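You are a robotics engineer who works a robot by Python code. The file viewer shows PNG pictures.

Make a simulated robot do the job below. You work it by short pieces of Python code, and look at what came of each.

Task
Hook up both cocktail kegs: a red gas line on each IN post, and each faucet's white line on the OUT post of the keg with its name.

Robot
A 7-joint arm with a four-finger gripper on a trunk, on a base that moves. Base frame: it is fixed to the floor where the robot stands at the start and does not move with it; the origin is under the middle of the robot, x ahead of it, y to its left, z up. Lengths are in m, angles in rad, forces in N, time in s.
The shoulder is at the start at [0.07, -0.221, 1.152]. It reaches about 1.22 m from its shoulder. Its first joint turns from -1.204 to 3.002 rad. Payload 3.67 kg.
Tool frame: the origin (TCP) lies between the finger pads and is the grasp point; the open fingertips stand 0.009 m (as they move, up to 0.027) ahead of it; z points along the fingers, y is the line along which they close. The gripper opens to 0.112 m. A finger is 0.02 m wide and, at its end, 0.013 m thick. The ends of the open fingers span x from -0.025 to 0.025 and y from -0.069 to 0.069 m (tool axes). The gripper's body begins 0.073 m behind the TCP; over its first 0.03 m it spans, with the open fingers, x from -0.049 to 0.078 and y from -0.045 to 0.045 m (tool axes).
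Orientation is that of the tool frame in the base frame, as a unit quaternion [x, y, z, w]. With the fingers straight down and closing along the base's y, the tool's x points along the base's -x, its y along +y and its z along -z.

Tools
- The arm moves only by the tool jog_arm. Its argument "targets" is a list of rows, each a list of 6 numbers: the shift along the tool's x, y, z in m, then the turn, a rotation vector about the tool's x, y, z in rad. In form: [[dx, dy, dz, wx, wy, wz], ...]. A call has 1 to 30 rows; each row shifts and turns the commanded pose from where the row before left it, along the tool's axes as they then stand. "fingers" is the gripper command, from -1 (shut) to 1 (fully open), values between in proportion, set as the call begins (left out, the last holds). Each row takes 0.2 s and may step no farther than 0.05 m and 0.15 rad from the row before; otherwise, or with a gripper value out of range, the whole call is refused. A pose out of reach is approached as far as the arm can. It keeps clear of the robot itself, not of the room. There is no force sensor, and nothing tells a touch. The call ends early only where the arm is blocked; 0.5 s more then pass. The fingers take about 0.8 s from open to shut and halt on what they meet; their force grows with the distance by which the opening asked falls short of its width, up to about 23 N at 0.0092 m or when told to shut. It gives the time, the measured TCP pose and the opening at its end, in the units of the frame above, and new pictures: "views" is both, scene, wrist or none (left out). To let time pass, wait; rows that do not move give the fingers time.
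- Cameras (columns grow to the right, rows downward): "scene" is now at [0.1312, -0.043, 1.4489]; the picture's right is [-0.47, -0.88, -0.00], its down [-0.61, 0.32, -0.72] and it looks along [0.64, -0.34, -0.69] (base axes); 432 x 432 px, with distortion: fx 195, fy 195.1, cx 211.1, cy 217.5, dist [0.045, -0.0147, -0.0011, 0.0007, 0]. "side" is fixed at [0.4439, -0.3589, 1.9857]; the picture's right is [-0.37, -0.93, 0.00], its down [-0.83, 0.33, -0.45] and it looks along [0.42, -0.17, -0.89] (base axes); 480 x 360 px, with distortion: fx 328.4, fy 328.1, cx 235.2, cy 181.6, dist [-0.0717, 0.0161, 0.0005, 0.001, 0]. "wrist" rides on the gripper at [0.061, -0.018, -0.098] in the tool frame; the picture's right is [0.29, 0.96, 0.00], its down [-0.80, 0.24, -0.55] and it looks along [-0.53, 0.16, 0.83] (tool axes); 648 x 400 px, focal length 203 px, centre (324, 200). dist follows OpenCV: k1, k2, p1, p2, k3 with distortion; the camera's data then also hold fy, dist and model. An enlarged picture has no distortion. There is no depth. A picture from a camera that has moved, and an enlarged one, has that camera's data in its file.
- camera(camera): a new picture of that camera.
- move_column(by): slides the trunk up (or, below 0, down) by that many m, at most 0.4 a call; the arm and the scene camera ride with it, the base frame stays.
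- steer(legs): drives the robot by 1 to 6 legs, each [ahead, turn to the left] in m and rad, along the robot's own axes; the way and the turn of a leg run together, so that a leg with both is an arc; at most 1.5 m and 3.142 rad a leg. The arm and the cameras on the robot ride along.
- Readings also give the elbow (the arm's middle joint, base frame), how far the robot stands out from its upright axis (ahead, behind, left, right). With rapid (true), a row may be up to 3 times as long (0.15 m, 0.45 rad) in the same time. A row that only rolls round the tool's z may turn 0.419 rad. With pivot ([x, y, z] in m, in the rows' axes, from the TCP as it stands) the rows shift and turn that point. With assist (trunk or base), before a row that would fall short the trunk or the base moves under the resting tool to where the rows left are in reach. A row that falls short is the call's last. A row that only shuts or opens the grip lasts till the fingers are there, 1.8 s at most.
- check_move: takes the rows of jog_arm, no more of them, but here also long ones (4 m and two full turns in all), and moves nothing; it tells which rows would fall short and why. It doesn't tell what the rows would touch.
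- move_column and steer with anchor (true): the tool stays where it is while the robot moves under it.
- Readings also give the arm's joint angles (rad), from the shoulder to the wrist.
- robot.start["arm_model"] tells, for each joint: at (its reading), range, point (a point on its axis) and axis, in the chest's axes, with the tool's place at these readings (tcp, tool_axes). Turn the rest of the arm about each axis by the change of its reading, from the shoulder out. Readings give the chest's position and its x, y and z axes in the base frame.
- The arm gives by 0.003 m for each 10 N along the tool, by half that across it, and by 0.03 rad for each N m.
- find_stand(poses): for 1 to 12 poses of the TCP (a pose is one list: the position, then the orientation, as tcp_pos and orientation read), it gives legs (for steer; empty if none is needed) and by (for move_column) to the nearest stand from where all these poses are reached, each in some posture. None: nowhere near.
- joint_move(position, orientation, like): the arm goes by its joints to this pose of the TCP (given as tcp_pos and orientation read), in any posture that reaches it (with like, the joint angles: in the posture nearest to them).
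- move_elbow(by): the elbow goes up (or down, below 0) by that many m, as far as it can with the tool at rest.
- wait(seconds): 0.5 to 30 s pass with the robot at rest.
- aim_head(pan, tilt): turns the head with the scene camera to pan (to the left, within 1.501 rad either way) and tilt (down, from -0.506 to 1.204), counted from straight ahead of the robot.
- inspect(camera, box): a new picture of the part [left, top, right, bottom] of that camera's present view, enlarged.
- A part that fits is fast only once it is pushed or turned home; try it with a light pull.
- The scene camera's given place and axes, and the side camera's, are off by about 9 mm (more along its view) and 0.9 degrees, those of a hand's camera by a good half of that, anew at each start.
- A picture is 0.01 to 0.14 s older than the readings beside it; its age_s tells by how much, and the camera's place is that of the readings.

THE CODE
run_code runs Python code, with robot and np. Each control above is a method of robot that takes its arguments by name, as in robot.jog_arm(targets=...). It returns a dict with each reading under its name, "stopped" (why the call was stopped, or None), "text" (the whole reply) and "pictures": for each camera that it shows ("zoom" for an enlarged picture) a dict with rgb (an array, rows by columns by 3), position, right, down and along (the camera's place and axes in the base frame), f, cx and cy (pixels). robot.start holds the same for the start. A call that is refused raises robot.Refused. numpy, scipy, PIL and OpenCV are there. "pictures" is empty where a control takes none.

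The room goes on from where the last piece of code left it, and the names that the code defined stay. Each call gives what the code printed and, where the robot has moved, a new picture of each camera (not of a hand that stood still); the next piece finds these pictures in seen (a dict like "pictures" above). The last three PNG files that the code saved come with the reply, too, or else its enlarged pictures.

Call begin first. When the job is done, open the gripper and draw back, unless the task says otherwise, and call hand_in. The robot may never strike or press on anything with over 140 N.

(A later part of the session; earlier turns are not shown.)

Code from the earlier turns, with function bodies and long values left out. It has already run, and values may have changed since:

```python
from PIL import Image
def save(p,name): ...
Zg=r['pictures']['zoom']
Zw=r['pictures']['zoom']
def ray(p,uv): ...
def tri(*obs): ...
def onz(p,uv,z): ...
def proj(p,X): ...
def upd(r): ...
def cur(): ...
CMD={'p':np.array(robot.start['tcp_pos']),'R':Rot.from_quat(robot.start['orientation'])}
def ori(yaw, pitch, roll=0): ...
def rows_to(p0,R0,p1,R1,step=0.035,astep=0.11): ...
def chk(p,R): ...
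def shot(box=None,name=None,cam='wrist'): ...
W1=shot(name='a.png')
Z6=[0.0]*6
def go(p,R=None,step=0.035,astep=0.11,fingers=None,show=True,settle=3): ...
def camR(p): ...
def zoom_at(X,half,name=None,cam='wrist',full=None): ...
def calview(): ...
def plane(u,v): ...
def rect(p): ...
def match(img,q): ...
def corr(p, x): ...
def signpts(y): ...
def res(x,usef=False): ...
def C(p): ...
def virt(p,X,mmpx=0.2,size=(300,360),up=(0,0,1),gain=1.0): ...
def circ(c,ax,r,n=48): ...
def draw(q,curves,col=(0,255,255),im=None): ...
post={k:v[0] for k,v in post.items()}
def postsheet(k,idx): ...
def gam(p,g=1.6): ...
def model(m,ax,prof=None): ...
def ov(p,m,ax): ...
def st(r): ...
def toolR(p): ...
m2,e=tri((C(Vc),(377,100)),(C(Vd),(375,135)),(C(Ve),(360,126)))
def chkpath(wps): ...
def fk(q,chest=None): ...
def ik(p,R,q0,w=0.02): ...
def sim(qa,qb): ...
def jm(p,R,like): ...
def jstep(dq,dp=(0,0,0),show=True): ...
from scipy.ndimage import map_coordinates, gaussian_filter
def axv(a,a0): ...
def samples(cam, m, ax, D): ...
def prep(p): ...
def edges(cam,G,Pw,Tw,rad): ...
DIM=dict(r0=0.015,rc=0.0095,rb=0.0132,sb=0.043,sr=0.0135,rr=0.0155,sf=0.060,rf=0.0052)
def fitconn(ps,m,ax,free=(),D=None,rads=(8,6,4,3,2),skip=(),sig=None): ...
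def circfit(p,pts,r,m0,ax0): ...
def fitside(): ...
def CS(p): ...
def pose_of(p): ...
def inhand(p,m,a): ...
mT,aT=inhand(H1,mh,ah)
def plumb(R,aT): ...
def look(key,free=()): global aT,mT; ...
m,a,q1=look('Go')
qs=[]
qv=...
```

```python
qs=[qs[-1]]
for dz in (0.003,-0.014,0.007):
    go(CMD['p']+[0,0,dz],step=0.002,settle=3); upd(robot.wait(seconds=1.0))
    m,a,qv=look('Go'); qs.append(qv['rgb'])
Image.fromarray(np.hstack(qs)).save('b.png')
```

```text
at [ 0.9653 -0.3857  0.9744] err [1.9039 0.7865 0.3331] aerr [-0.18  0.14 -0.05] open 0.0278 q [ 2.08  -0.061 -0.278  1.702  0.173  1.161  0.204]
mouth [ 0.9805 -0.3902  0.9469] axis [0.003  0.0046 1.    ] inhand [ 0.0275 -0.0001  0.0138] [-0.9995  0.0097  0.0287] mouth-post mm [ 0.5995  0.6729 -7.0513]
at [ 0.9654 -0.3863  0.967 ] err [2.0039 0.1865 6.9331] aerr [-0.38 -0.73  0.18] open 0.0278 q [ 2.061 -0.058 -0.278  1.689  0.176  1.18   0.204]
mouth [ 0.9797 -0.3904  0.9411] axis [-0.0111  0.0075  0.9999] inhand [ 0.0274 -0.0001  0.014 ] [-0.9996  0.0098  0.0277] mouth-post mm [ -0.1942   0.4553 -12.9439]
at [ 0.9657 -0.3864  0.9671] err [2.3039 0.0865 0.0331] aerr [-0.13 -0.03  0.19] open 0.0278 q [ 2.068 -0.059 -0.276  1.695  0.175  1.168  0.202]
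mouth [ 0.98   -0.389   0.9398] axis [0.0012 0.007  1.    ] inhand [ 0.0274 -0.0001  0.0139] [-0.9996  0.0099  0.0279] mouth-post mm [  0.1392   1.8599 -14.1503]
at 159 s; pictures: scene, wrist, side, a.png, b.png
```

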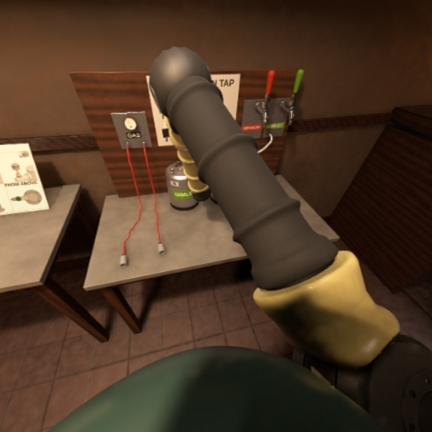

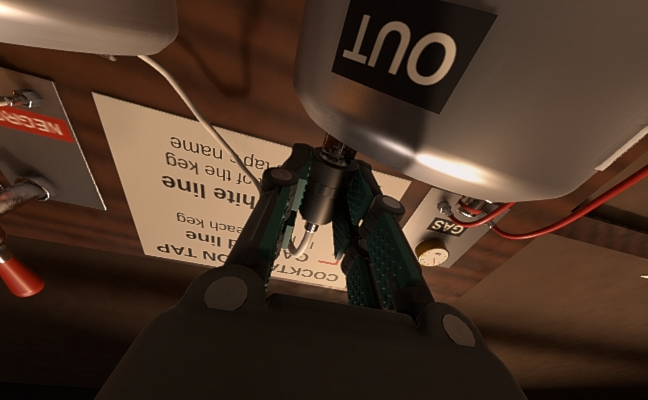

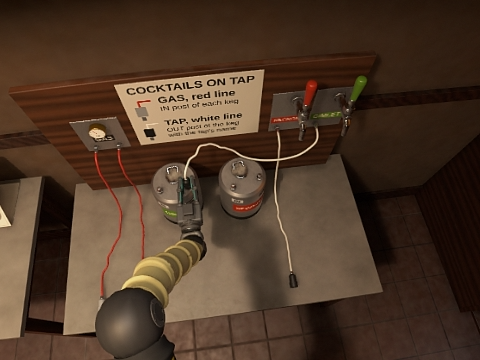

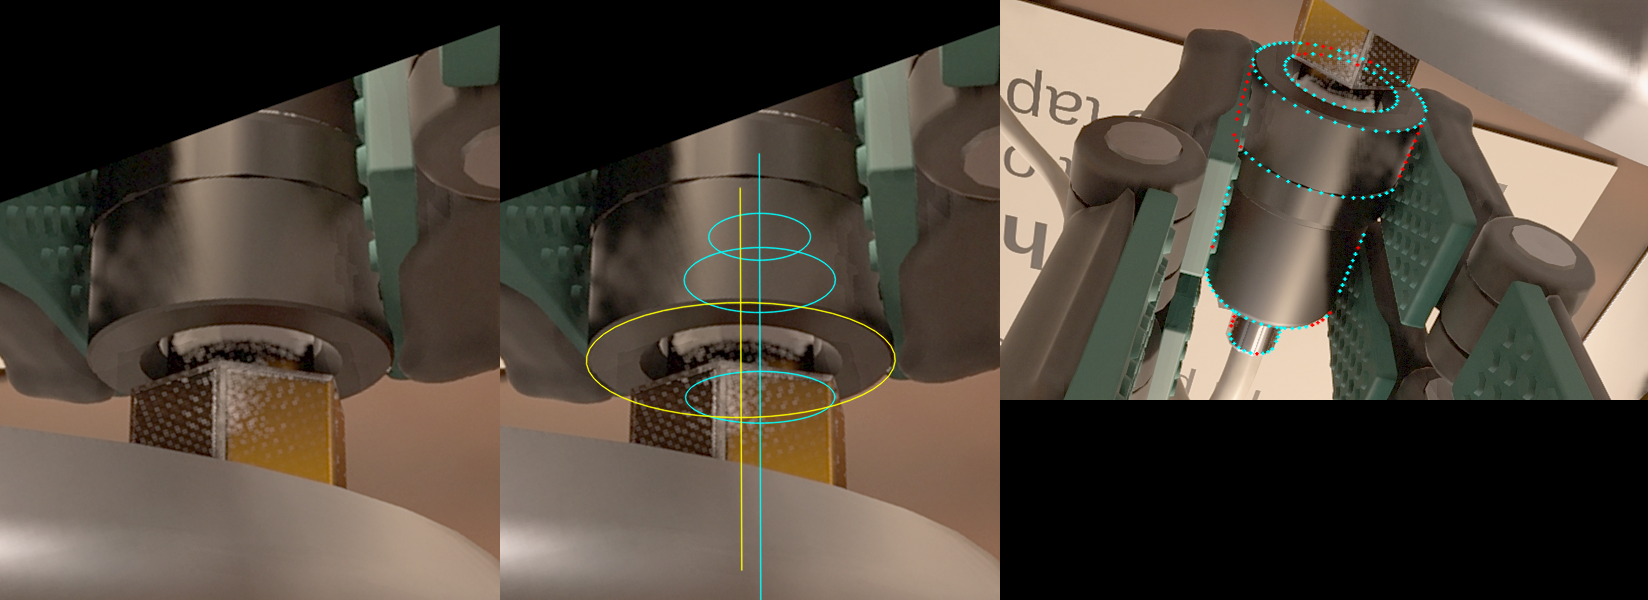

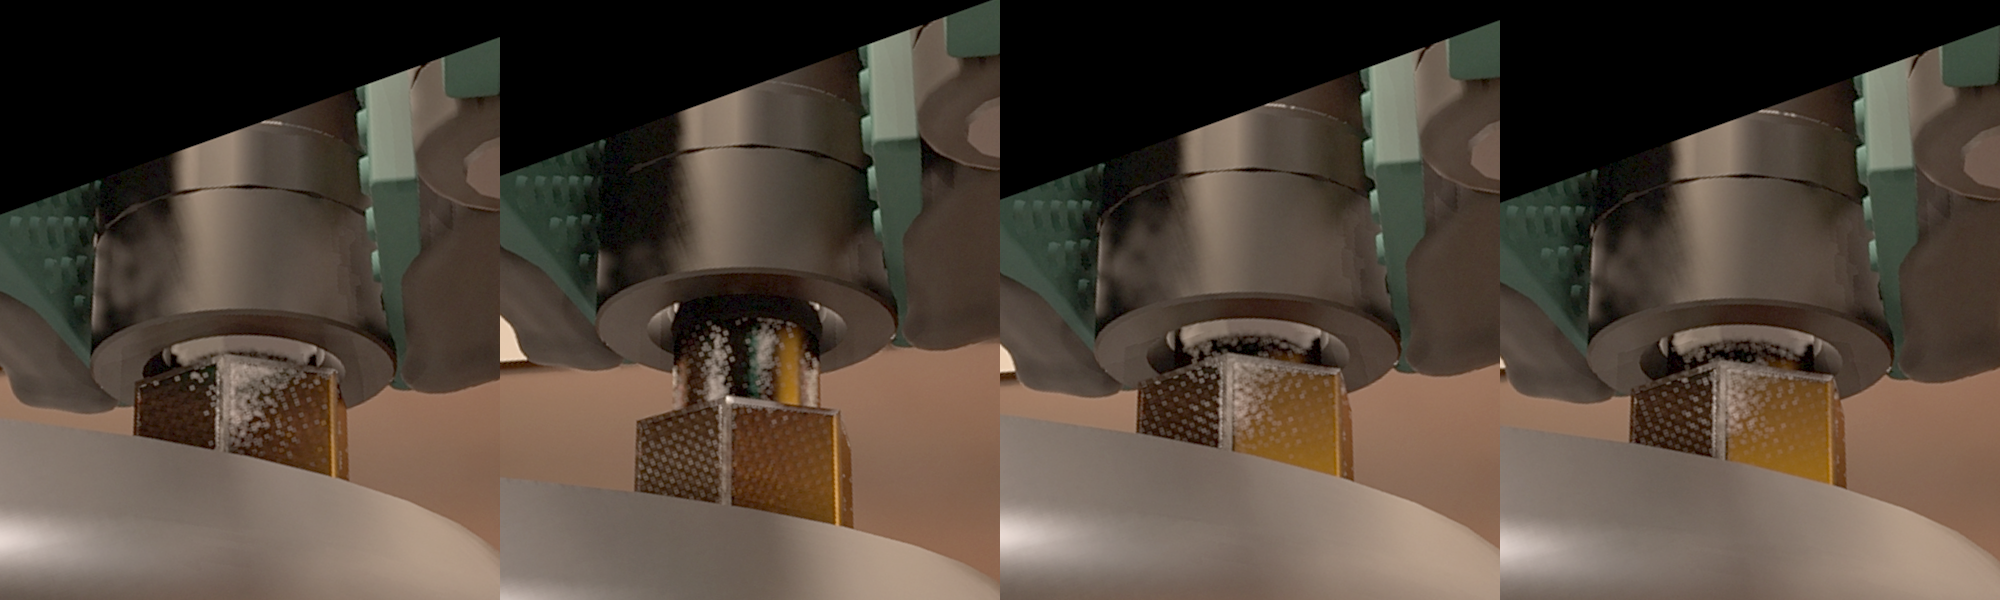

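```python
qs=[]
for z in (0.9525,0.965,0.9685):
    go([*CMD['p'][:2],z],step=0.002,settle=3); upd(robot.wait(seconds=1.0))
    m,a,qv=look('Go'); qs.append(qv['rgb'])
Image.fromarray(np.hstack(qs)).save('b.png')
```

```text
at [ 0.9649 -0.3861  0.9629] err [ 1.5039  0.3865 10.4   ] aerr [-0.47 -0.88  0.1 ] open 0.0278 q [ 2.053 -0.058 -0.276  1.684  0.182  1.187  0.199]
mouth [ 0.981  -0.3899  0.9365] axis [-0.0105 -0.0017  0.9999] inhand [0.0272 0.0003 0.0137] [-0.9994 -0.0015  0.0346] mouth-post mm [  1.0906   0.9304 -17.4798]
at [ 0.9652 -0.3862  0.9633] err [ 1.8039  0.2865 -1.7   ] aerr [-0.18  0.14 -0.05] open 0.0278 q [ 2.065 -0.058 -0.274  1.695  0.176  1.171  0.199]
mouth [ 0.9807 -0.3906  0.9373] axis [ 0.0091 -0.0024  1.    ] inhand [0.0269 0.0002 0.0141] [-0.9994  0.0012  0.0346] mouth-post mm [  0.7991   0.2192 -16.7042]
at [ 0.9652 -0.3869  0.964 ] err [ 1.8039 -0.4135 -4.5   ] aerr [-0.05  0.53  0.02] open 0.0278 q [ 2.07  -0.058 -0.274  1.698  0.173  1.161  0.201]
mouth [ 0.9796 -0.3904  0.9361] axis [ 0.0293 -0.0004  0.9996] inhand [ 0.0269 -0.0001  0.0137] [-0.9989  0.0089  0.0452] mouth-post mm [ -0.27     0.4665 -17.9047]
at 167 s; pictures: scene, wrist, side, a.png, b.png
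```

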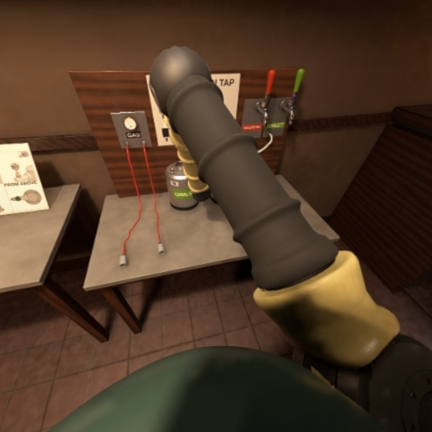

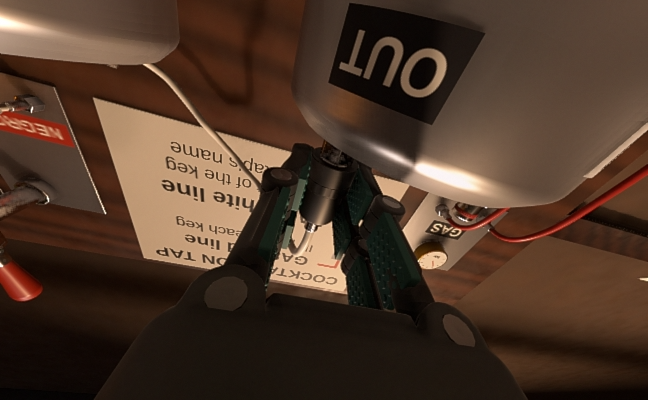

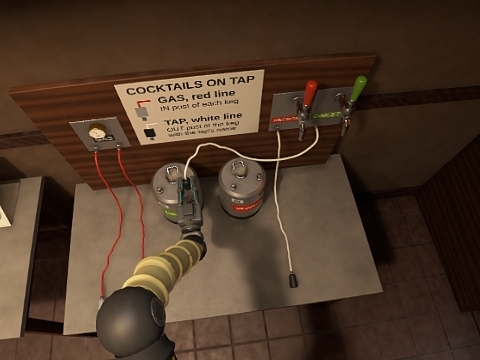

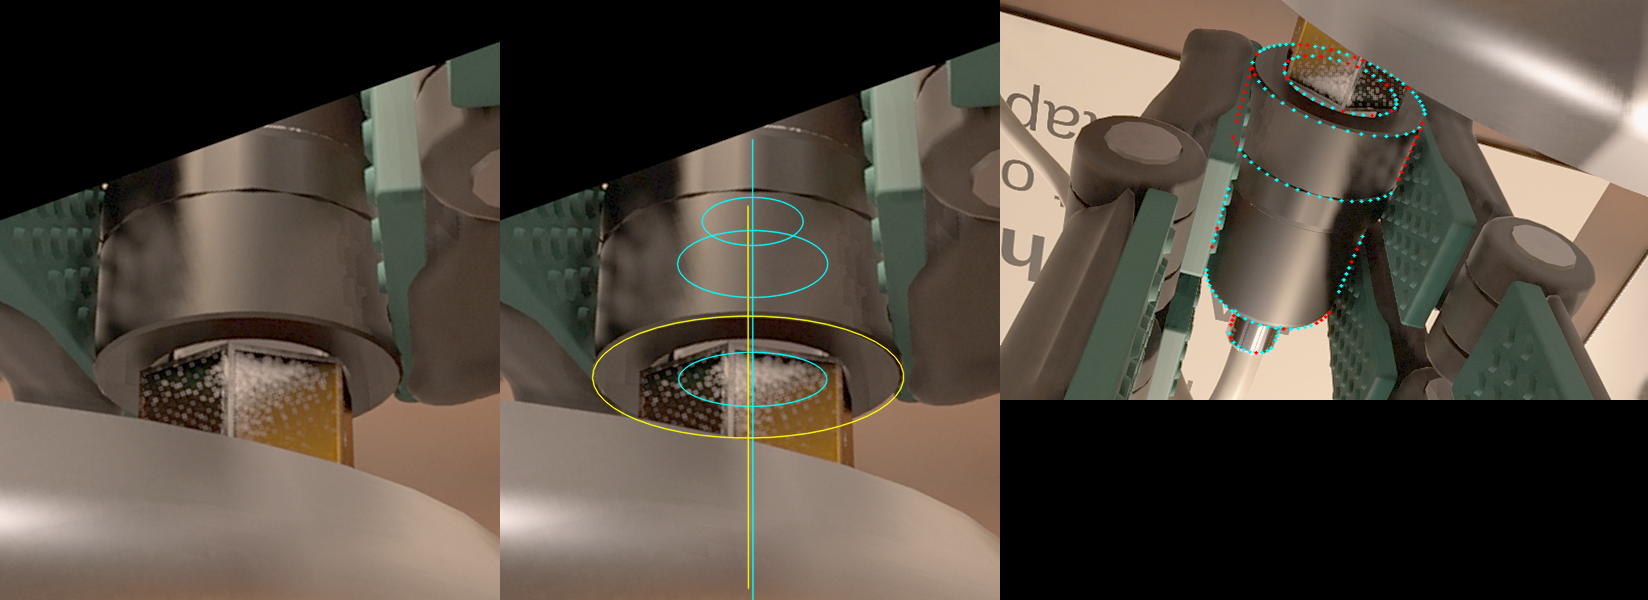

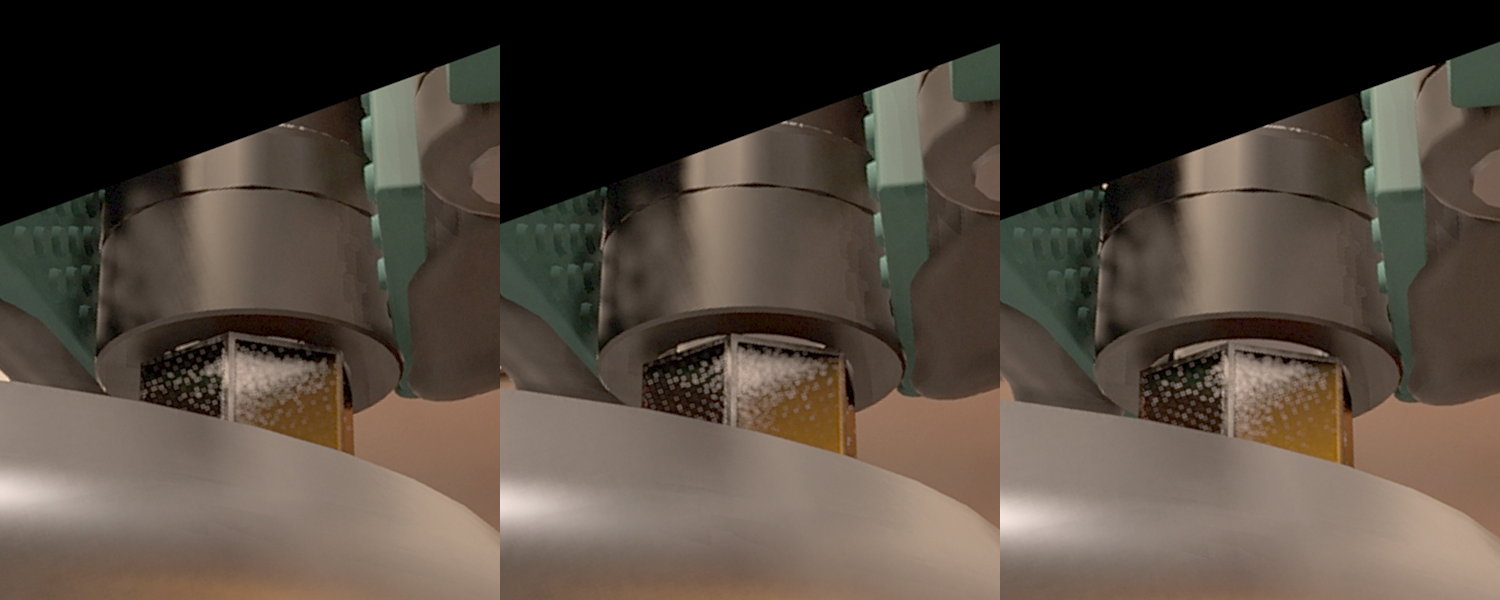

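```python
go([*CMD['p'][:2],0.958],step=0.003,settle=3)
go([*CMD['p'][:2],0.964],step=0.003,settle=2)
r=upd(robot.jog_arm(targets=[Z6]*5,fingers=0.0)); print(r['opening'])
zt=CMD['R'].apply([0,0,1.]); zt[2]=0
go(CMD['p']-0.05*zt+[0,0,0.003],step=0.01)
go(CMD['p']-0.04*zt+[0,0,0.035],step=0.015); upd(robot.wait(seconds=1.0))
def seatview(key,name='a.png',half=81):
    f=shot(); X=post[key]; B=zoom_at(X,half,full=C(f)); q=virt(C(B),X,0.15,(500,600),gain=1.8)
    im=draw(q,[circ(X-[0,0,0.0172],[0,0,1],0.015),circ(X+[0,0,0.0272],[0,0,1],0.0132)])
    Image.fromarray(np.hstack([q['rgb'],im])).save(name); return q
seatview('Go');
```

```text
at [ 0.9648 -0.3868  0.9638] err [ 1.4039 -0.3135  5.8   ] aerr [-0.34 -0.49  0.03] open 0.0278 q [ 2.059 -0.058 -0.274  1.689  0.18   1.178  0.197]
at [ 0.9649 -0.3868  0.9639] err [ 1.5039 -0.3135 -0.1   ] aerr [-0.29 -0.01  0.19] open 0.0278 q [ 2.063 -0.058 -0.274  1.693  0.178  1.175  0.197]
0.0556
at [ 0.9174 -0.3752  0.9673] err [ 2.5    -0.8087  0.3   ] aerr [-0.08  0.29  0.03] open 0.0556 q [ 2.112 -0.075 -0.262  1.829  0.178  1.25   0.209]
at [ 0.8779 -0.3653  1.0001] err [ 1.7969 -0.5849 -1.9   ] aerr [0.01 0.44 0.27] open 0.0556 q [ 2.199 -0.103 -0.264  1.955  0.175  1.281  0.225]
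at 176 s; pictures: scene, wrist, side, a.png
```

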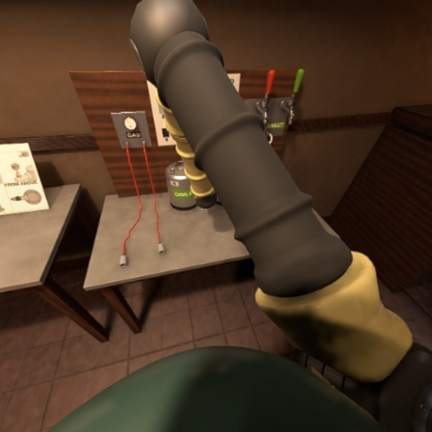

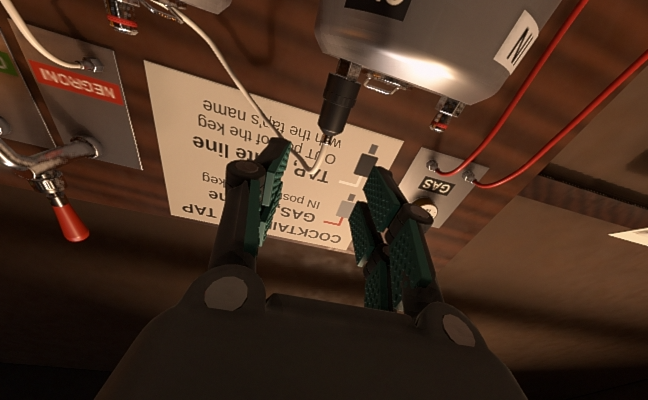

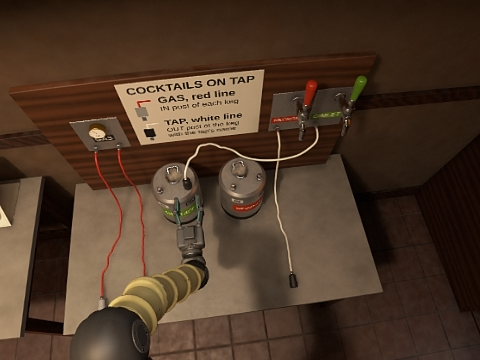

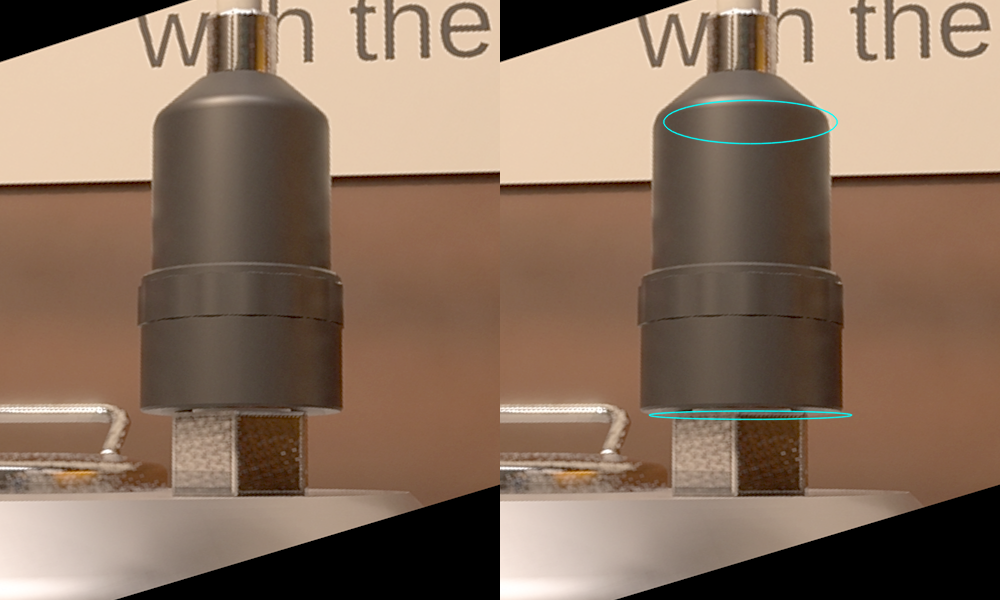

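```python
g2m,_=tri((CS(Zg),(370,165)),(C(W1),(181,95)));g2b,_=tri((CS(Zg),(361,72)),(C(W1),(189,146)))
g2m=onz(CS(Zg),(370,165),0.7125); g2b=onz(CS(Zg),(361,72),0.7115)
g1m=onz(CS(Zg),(108,251),0.7125); g1b=onz(CS(Zg),(109,155),0.7115)
print(g2m,g2b,g1m,g1b, onz(CS(Zw),(344,221),0.7125),m2)
def yawof(m,b): return np.degrees(np.arctan2(b[1]-m[1],b[0]-m[0]))
print(yawof(g2m,g2b),yawof(g1m,g1b))
go([0.80,-0.28,1.02],ori(-8,70),fingers=0.3)
go([0.74,-0.20,0.93],ori(0,30),astep=0.08)
go([0.72,-0.11,0.80],ori(-9,0),astep=0.08,settle=5)
```

```text
[ 0.7135 -0.1099  0.7125] [ 0.7729 -0.1192  0.7115] [0.7251 0.0578 0.7125] [0.783  0.0461 0.7115] [ 0.4997 -0.7501  0.7125] [ 0.4965 -0.7501  0.7142]
-8.890366496435613 -11.438635798546342
at [ 0.8016 -0.2787  1.0177] err [ 1.6  1.3 -2.3] aerr [-0.08  0.33 -0.05] open 0.0724 q [ 2.457 -0.166 -0.168  2.175  0.03   0.901  0.237]
at [ 0.7414 -0.1993  0.9297] err [ 1.4  0.7 -0.3] aerr [-0.14  0.34  0.08] open 0.0724 q [ 2.499 -0.063  0.003  2.1   -0.168  0.122  0.223]
at [ 0.7205 -0.1106  0.7994] err [ 0.5 -0.6 -0.6] aerr [-0.22  0.13  0.17] open 0.0724 q [ 2.238 -0.129  0.108  1.813 -0.026 -0.419  0.349]
at 183 s; pictures: scene, wrist, side
```

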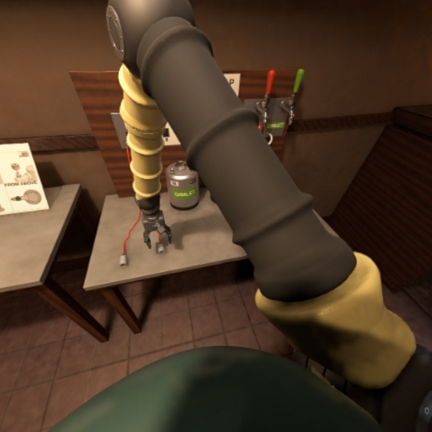

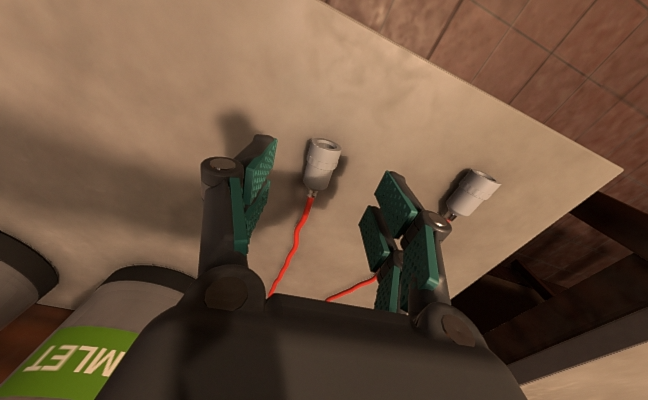

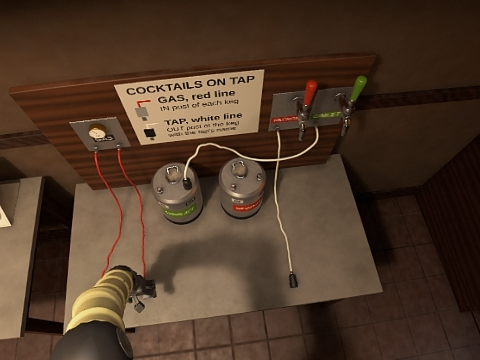

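```python
def findconn(m,b,half=81):
    V=zoom_at(m+0.4*(b-m),half,full=C(shot()))
    # coarse search in the table plane, then the edge fit
    c=C(V);G=prep(V);ax=(b-m)/np.linalg.norm(b-m);best=None
    for dx in np.arange(-6,6.1,0.75)*1e-3:
        for dy in np.arange(-6,6.1,0.75)*1e-3:
            Pw,Tw,tg=samples(c,m+[dx,dy,0],ax,DIM); uv=proj(c,Pw); t=proj(c,Pw+1e-4*Tw)-uv; t/=np.linalg.norm(t,axis=1)[:,None]; nn=np.c_[-t[:,1],t[:,0]]*3
            s=np.minimum(np.abs(map_coordinates(G,(uv+nn).T[::-1],order=1)-map_coordinates(G,(uv-nn).T[::-1],order=1)),1.0).sum()
            if best is None or s>best[0]: best=(s,m+[dx,dy,0])
    mm,aa,_,ims,_=fitconn([V],best[1],ax,rads=(7,5,4,3,2))
    print('mouth',mm,'axis',aa,'yaw',yawof(np.zeros(3),aa)); Image.fromarray(np.hstack([gam(V,1.3),ims[0]])).save('a.png')
    return mm,aa
gp=g2m+0.026*(g2b-g2m)/np.linalg.norm(g2b-g2m)
go([gp[0],gp[1],0.76],step=0.015,settle=4); upd(robot.wait(seconds=1.0))
mm,aa=findconn(g2m,g2b)
```

```text
at [ 0.7391 -0.1136  0.7594] err [-0.1052  0.3651 -0.6   ] aerr [-0.22  0.13  0.17] open 0.0724 q [ 2.15  -0.129  0.093  1.742 -0.03  -0.407  0.344]
mouth [ 0.7102 -0.1096  0.7136] axis [ 0.9906 -0.1359 -0.0184] yaw -7.811314070815176
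at 185 s; pictures: scene, wrist, side, a.png
```

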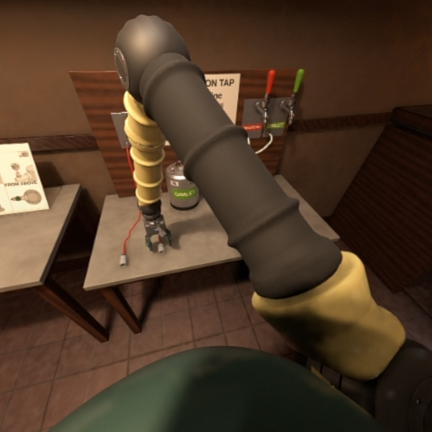

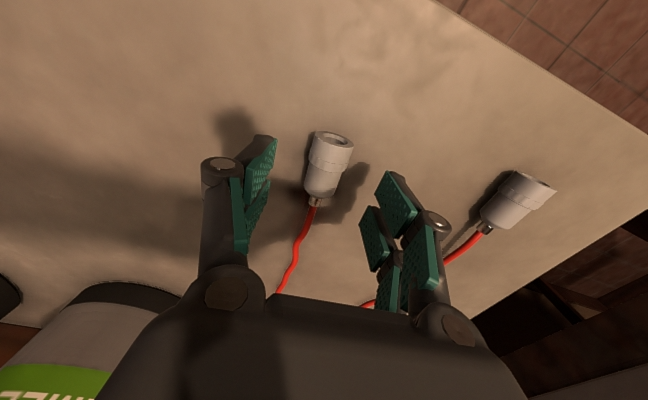

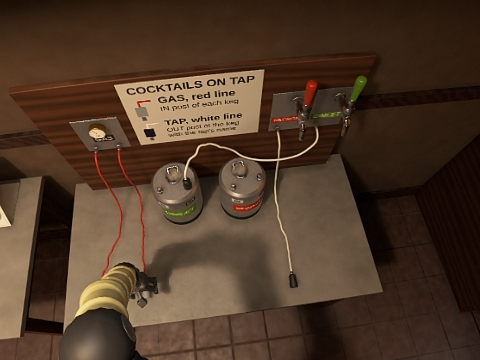

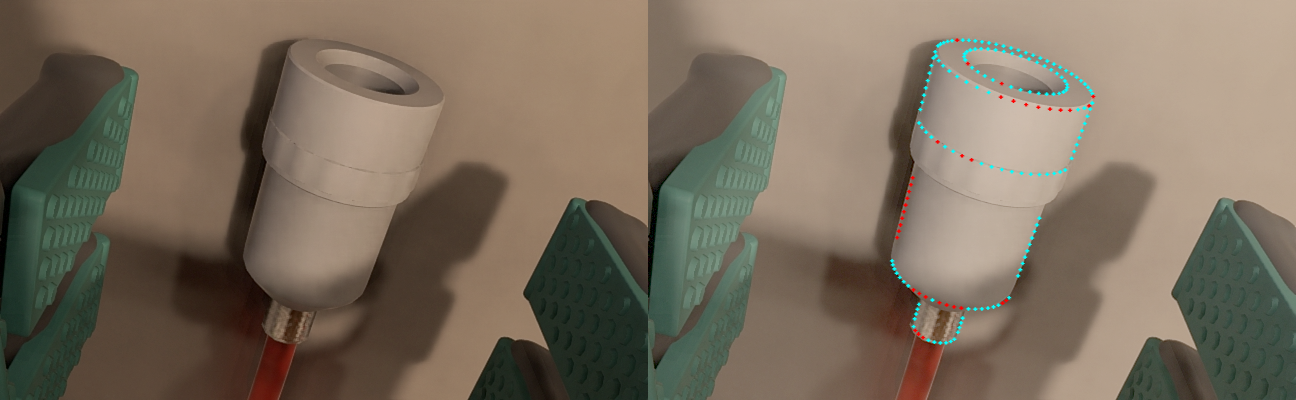

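```python
def grasp(mm,aa,s0=0.0265,z=0.7275):
    yaw=yawof(np.zeros(3),aa); h=np.array([np.cos(np.radians(yaw)),np.sin(np.radians(yaw)),0]); g=mm+s0*h
    go([g[0],g[1],0.745],ori(yaw,0),step=0.01,fingers=0.1,settle=3)
    e=cur()[0]-CMD['p']; e[2]=0
    go(np.array([g[0],g[1],z])-np.clip(e,-0.003,0.003)*0.7,step=0.006,settle=4)
    r=upd(robot.jog_arm(targets=[Z6]*3,fingers=-0.3))
    r=upd(robot.jog_arm(targets=[Z6]*5,fingers=-1)); print(r['opening'],r['tcp_pos'])
grasp(mm,aa)
go(CMD['p']+[0.02,0,0.08],step=0.015)
go([0.77,-0.17,0.93],ori(0,30),step=0.02,astep=0.06)
go([0.82,-0.20,1.10],ori(-5,65),step=0.02,astep=0.06)
```

```text
at [ 0.7358 -0.1129  0.7454] err [-0.641   0.3248  0.4   ] aerr [-0.11  0.12 -0.21] open 0.0617 q [ 2.128 -0.129  0.093  1.738 -0.037 -0.387  0.333]
at [ 0.7366 -0.1122  0.7266] err [-0.2898  1.2521 -0.9   ] aerr [-0.11  0.12 -0.21] open 0.0617 q [ 2.094 -0.134  0.087  1.721 -0.037 -0.372  0.333]
0.0279 [0.7372, -0.1132, 0.7269]
at [ 0.7575 -0.1159  0.8064] err [ 0.6102 -2.4479 -1.1   ] aerr [-0.11  0.12 -0.21] open 0.0279 q [ 2.211 -0.103  0.112  1.724 -0.063 -0.485  0.344]
at [ 0.7725 -0.1699  0.9303] err [2.5 0.1 0.3] aerr [-0.11  0.45 -0.03] open 0.0279 q [ 2.471 -0.108  0.03   2.019 -0.148  0.068  0.262]
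at [ 0.8223 -0.1998  1.0982] err [ 2.3  0.2 -1.8] aerr [-0.05  0.36  0.2 ] open 0.0279 q [ 2.637 -0.199 -0.044  2.119  0.077  0.593  0.171]
at 198 s; pictures: scene, wrist, side
```

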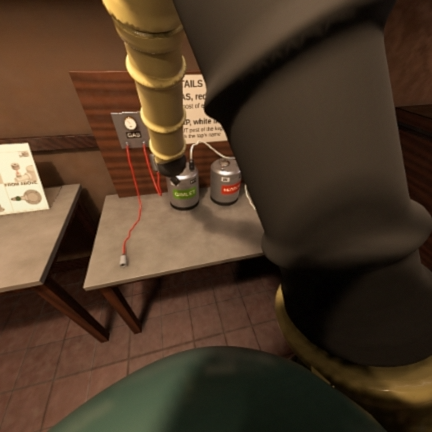

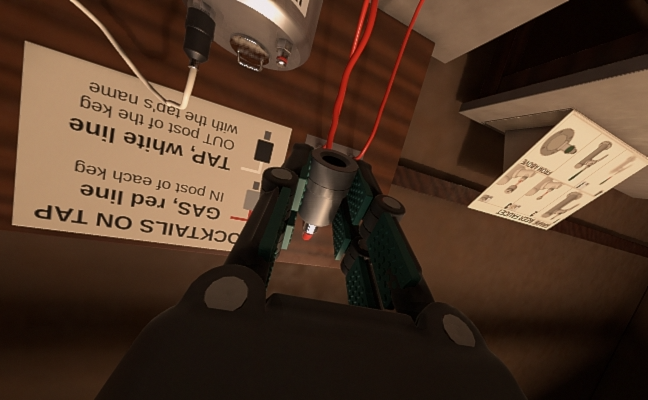

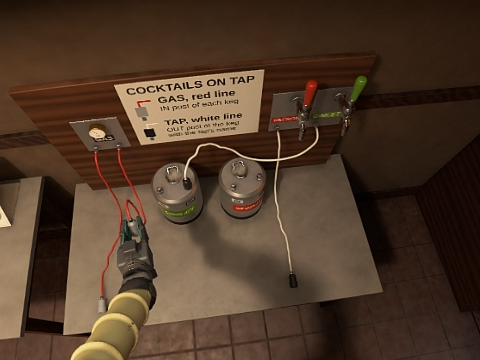

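```python
chkpath([([0.90,-0.2,1.38],ori(-14,90)),([0.98,-0.35,1.42],ori(-14,90)),([0.95,-0.52,1.33],ori(-14,90)),([0.905,-0.535,0.96],ori(-14,90))])
go([0.90,-0.2,1.38],ori(-14,90),step=0.02,astep=0.06)
go([0.98,-0.35,1.42],step=0.015)
upd(robot.wait(seconds=1.0))
a=shot([70,60,310,240],'a.png',cam='side')
```

```text
9 every row is in reach
at [ 0.9026 -0.1984  1.3782] err [ 2.6  1.6 -1.8] aerr [ 0.01  0.08 -0.14] open 0.0279 q [ 2.8   -0.19  -0.005  1.848  0.524  0.634 -0.248]
at [ 0.9819 -0.3499  1.4169] err [ 1.9  0.1 -3.1] aerr [ 0.01  0.08 -0.3 ] open 0.0279 q [ 2.695  0.054 -0.086  1.607  0.304  0.504 -0.281]
at 206 s; pictures: scene, wrist, side, a.png
```

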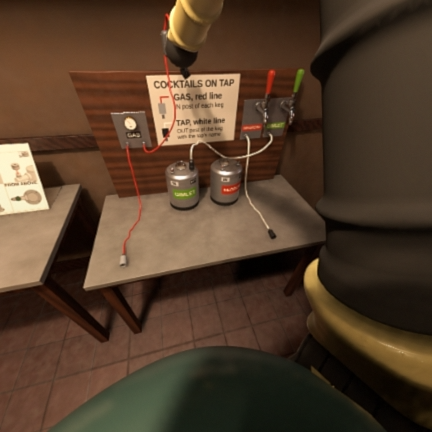

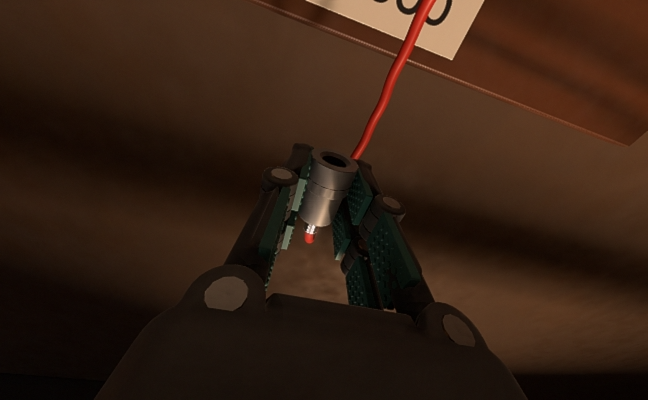

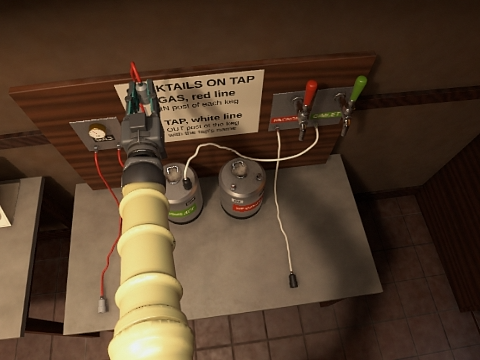

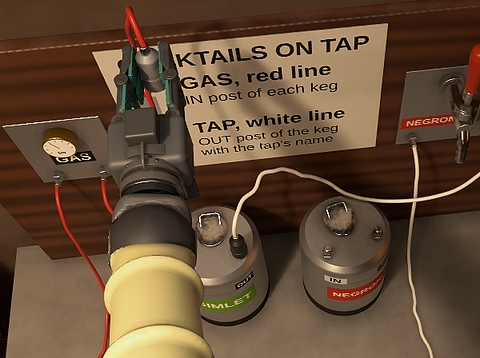

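```python
go([0.96,-0.50,1.27],step=0.015)
go([0.915,-0.535,1.10],step=0.015); upd(robot.wait(seconds=1.0))
def fithand(half_rad=(12,8,6,4,3,2)):
    global mT,aT
    A=shot([250,135,412,245]); t,R=pose_of(A); m=t+R.apply([0.0272,0,0.0142]); a=R.apply([-1,0,0.02])
    m,a,_,ims,_=fitconn([A],m,a,skip=('collar',),rads=half_rad)
    mT,aT=inhand(A,m,a); print(mT,aT)
    S=zoom_at(m+[0,0,0.03],40,cam='side'); q=virt(CS(S),m+[0,0,0.035],0.2,(400,400),gain=1.5)
    Image.fromarray(np.hstack([ims[0],q['rgb'],draw(q,model(m,a,[(0.0,0.015),(0.044,0.0132),(0.06,0.005)]))])).save('b.png')
fithand()
a=shot([100,90,340,270],'a.png',cam='side')
```

```text
at [ 0.962  -0.4979  1.2687] err [ 2.   2.1 -1.3] aerr [-0.06  0.17 -0.05] open 0.0279 q [ 2.587  0.356 -0.098  1.684 -0.049  0.71  -0.211]
at [ 0.9151 -0.5335  1.1013] err [0.1 1.5 1.3] aerr [-0.07  0.09 -0.22] open 0.0279 q [ 2.421  0.487 -0.105  1.787 -0.194  0.984 -0.182]
[ 0.0265 -0.0001  0.0136] [-0.9996  0.0054  0.0266]
at 214 s; pictures: scene, wrist, side, b.png, a.png
```

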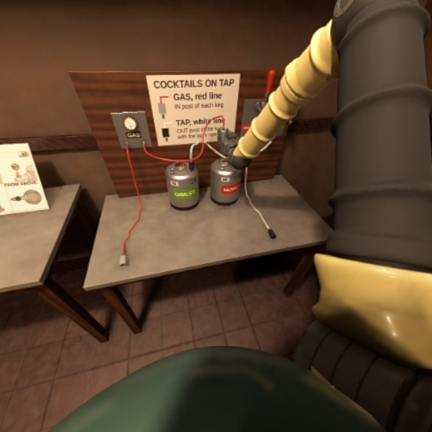

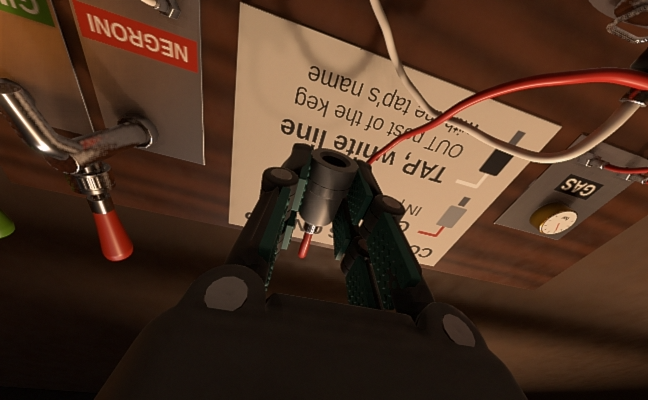

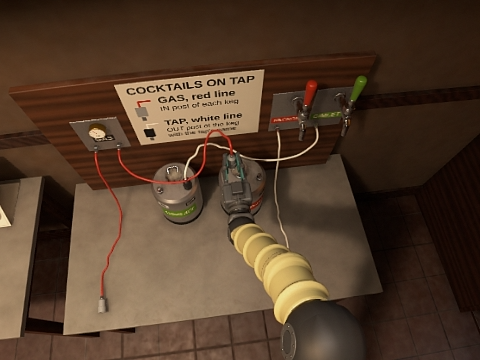

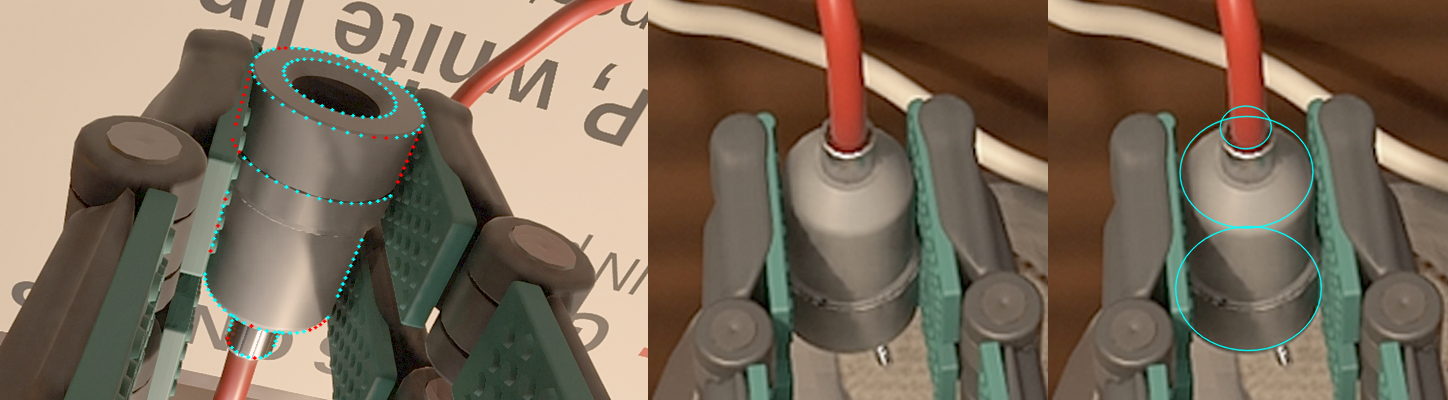

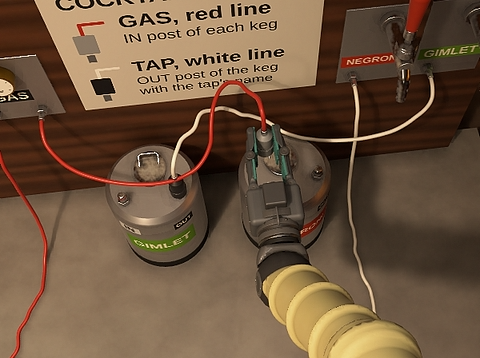

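```python
def hover(key,yaw=-14):
    Rg=plumb(ori(yaw,90),aT); tgt=post[key]+[0,0,0.008]-Rg.apply(mT)
    go(tgt+[0,0,0.03],Rg,step=0.012)
    e=cur()[0]-CMD['p']
    go(tgt-np.clip(e,-0.003,0.003)*0.7,Rg,step=0.008,settle=5); upd(robot.wait(seconds=1.5))
    return look(key)
m,a,qv=hover('Ni')
s_=shot([100,110,280,245],'b.png',cam='side')
```

```text
at [ 0.9054 -0.5341  1.0168] err [ 1.2221  1.1792 -1.3354] aerr [-0.02  0.17 -0.06] open 0.0279 q [ 2.278  0.524 -0.066  1.78  -0.229  1.131 -0.175]
at [ 0.9047 -0.5359  0.9872] err [ 1.3775  0.2047 -1.8702] aerr [-0.02  0.17 -0.06] open 0.0279 q [ 2.222  0.529 -0.056  1.763 -0.239  1.166 -0.166]
mouth [ 0.9183 -0.5388  0.9608] axis [0.0037 0.001  1.    ] inhand [ 0.0265 -0.0001  0.0136] [-0.9996  0.0062  0.0264] mouth-post mm [ 0.276  -0.0883  6.798 ]
at 219 s; pictures: scene, wrist, side, a.png, b.png
```

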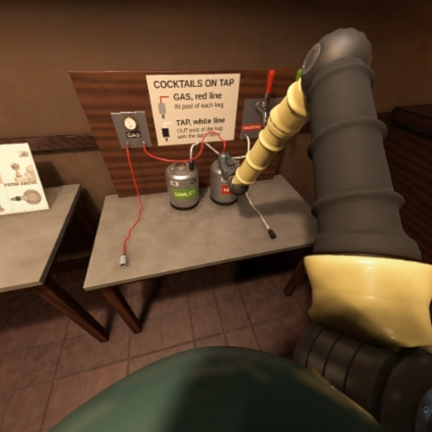

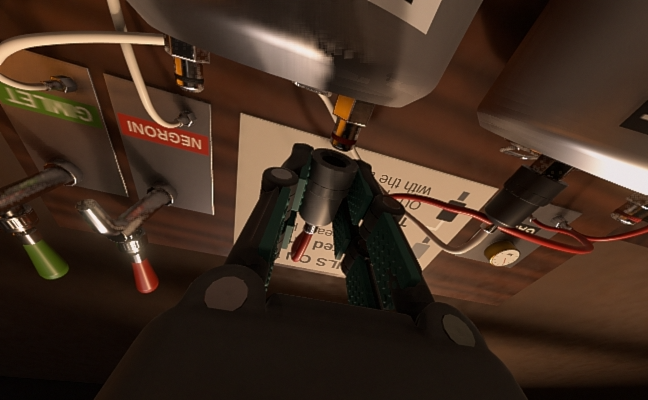

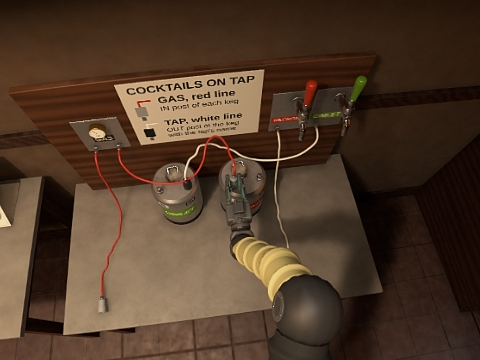

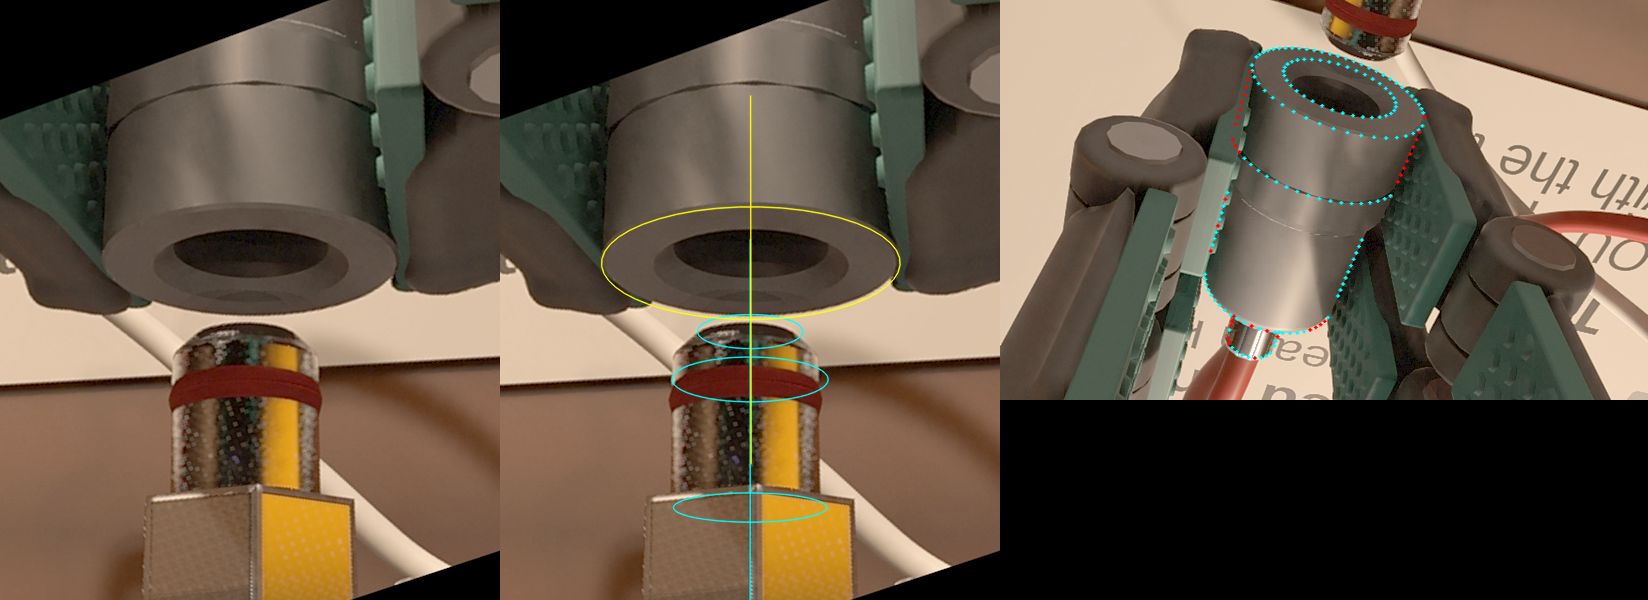

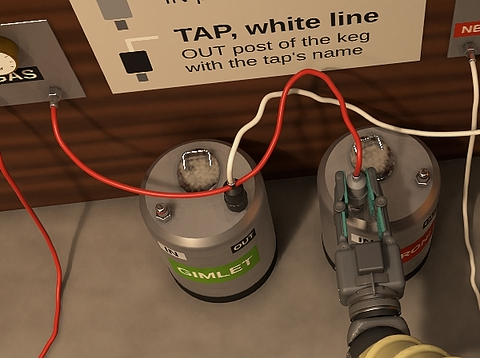

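```python
pHover=CMD['p'].copy()
go(CMD['p']+[0,0,0.10],step=0.015)
go([0.94,-0.44,1.28],step=0.015)
go([1.03,-0.38,1.40],step=0.015)
go([1.035,-0.50,1.36],step=0.015); upd(robot.wait(seconds=1.0))
s1=shot([100,70,340,250],cam='side')
go([1.03,-0.52,1.14],step=0.012); upd(robot.wait(seconds=1.0))
s2=shot([100,70,340,250],cam='side')
Image.fromarray(np.hstack([s1['rgb'],s2['rgb']])).save('a.png')
```

```text
at [ 0.9056 -0.5356  1.0879] err [ 2.2775  0.5047 -1.1702] aerr [-0.02  0.17 -0.06] open 0.0279 q [ 2.403  0.503 -0.103  1.806 -0.211  1.044 -0.178]
at [ 0.9431 -0.4363  1.279 ] err [ 3.1  3.7 -1. ] aerr [-0.1   0.18 -0.14] open 0.0279 q [ 2.62   0.298 -0.054  1.778  0.054  0.794 -0.267]
at [ 1.0319 -0.3795  1.399 ] err [ 1.9  0.5 -1. ] aerr [-0.08  0.34 -0.14] open 0.0279 q [ 2.585  0.129 -0.051  1.473  0.271  0.517 -0.321]
at [ 1.0377 -0.4982  1.3576] err [ 2.7  1.8 -2.4] aerr [-0.17  0.27 -0.05] open 0.0279 q [ 2.532  0.342 -0.023  1.412  0.038  0.511 -0.298]
at [ 1.0329 -0.5162  1.1364] err [ 2.9  3.8 -3.6] aerr [-0.09  0.26 -0.13] open 0.0279 q [ 2.292  0.442  0.031  1.487 -0.108  0.812 -0.232]
at 238 s; pictures: scene, wrist, side, a.png
```

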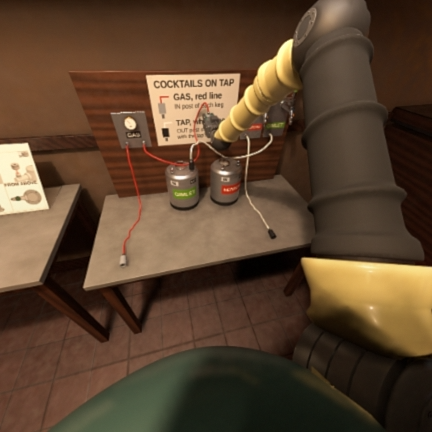

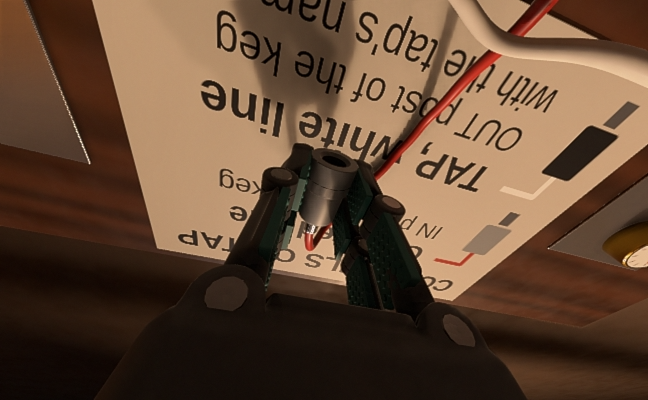

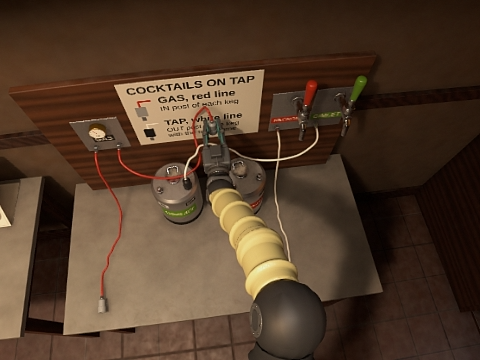

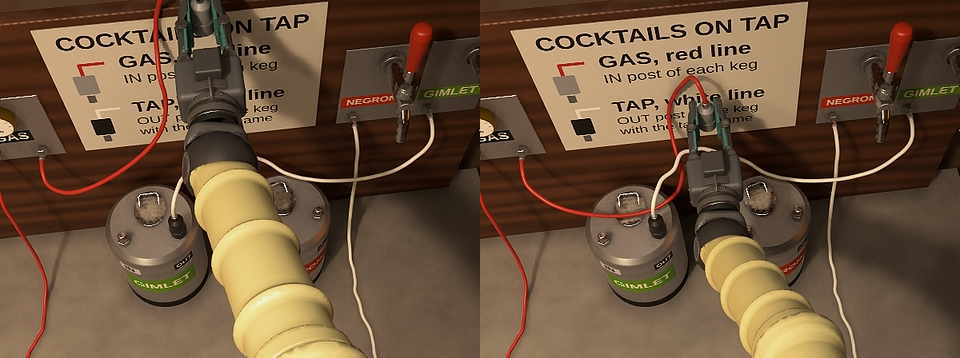

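```python
go([0.91,-0.535,1.11],step=0.012)
m,a,qv=hover('Ni')
s_=shot([100,110,280,245],'b.png',cam='side')
```

```text
at [ 0.9117 -0.5319  1.1088] err [ 1.7  3.1 -1.2] aerr [-0.09  0.26  0.03] open 0.0279 q [ 2.436  0.539 -0.061  1.799 -0.201  0.998 -0.248]
at [ 0.9072 -0.5344  1.0166] err [ 3.0492  0.8934 -1.5146] aerr [-0.06  0.18 -0.22] open 0.0279 q [ 2.278  0.562 -0.033  1.778 -0.241  1.122 -0.22 ]
at [ 0.9033 -0.5338  0.989 ] err [ 1.2492  2.1188 -0.1748] aerr [-0.06  0.18 -0.06] open 0.0279 q [ 2.224  0.574 -0.012  1.765 -0.253  1.155 -0.222]
mouth [ 0.9185 -0.5363  0.9617] axis [0.0036 0.0013 1.    ] inhand [ 0.0265 -0.0001  0.0136] [-0.9996  0.0069  0.0276] mouth-post mm [0.4759 2.348  7.7291]
at 246 s; pictures: scene, wrist, side, a.png, b.png
```

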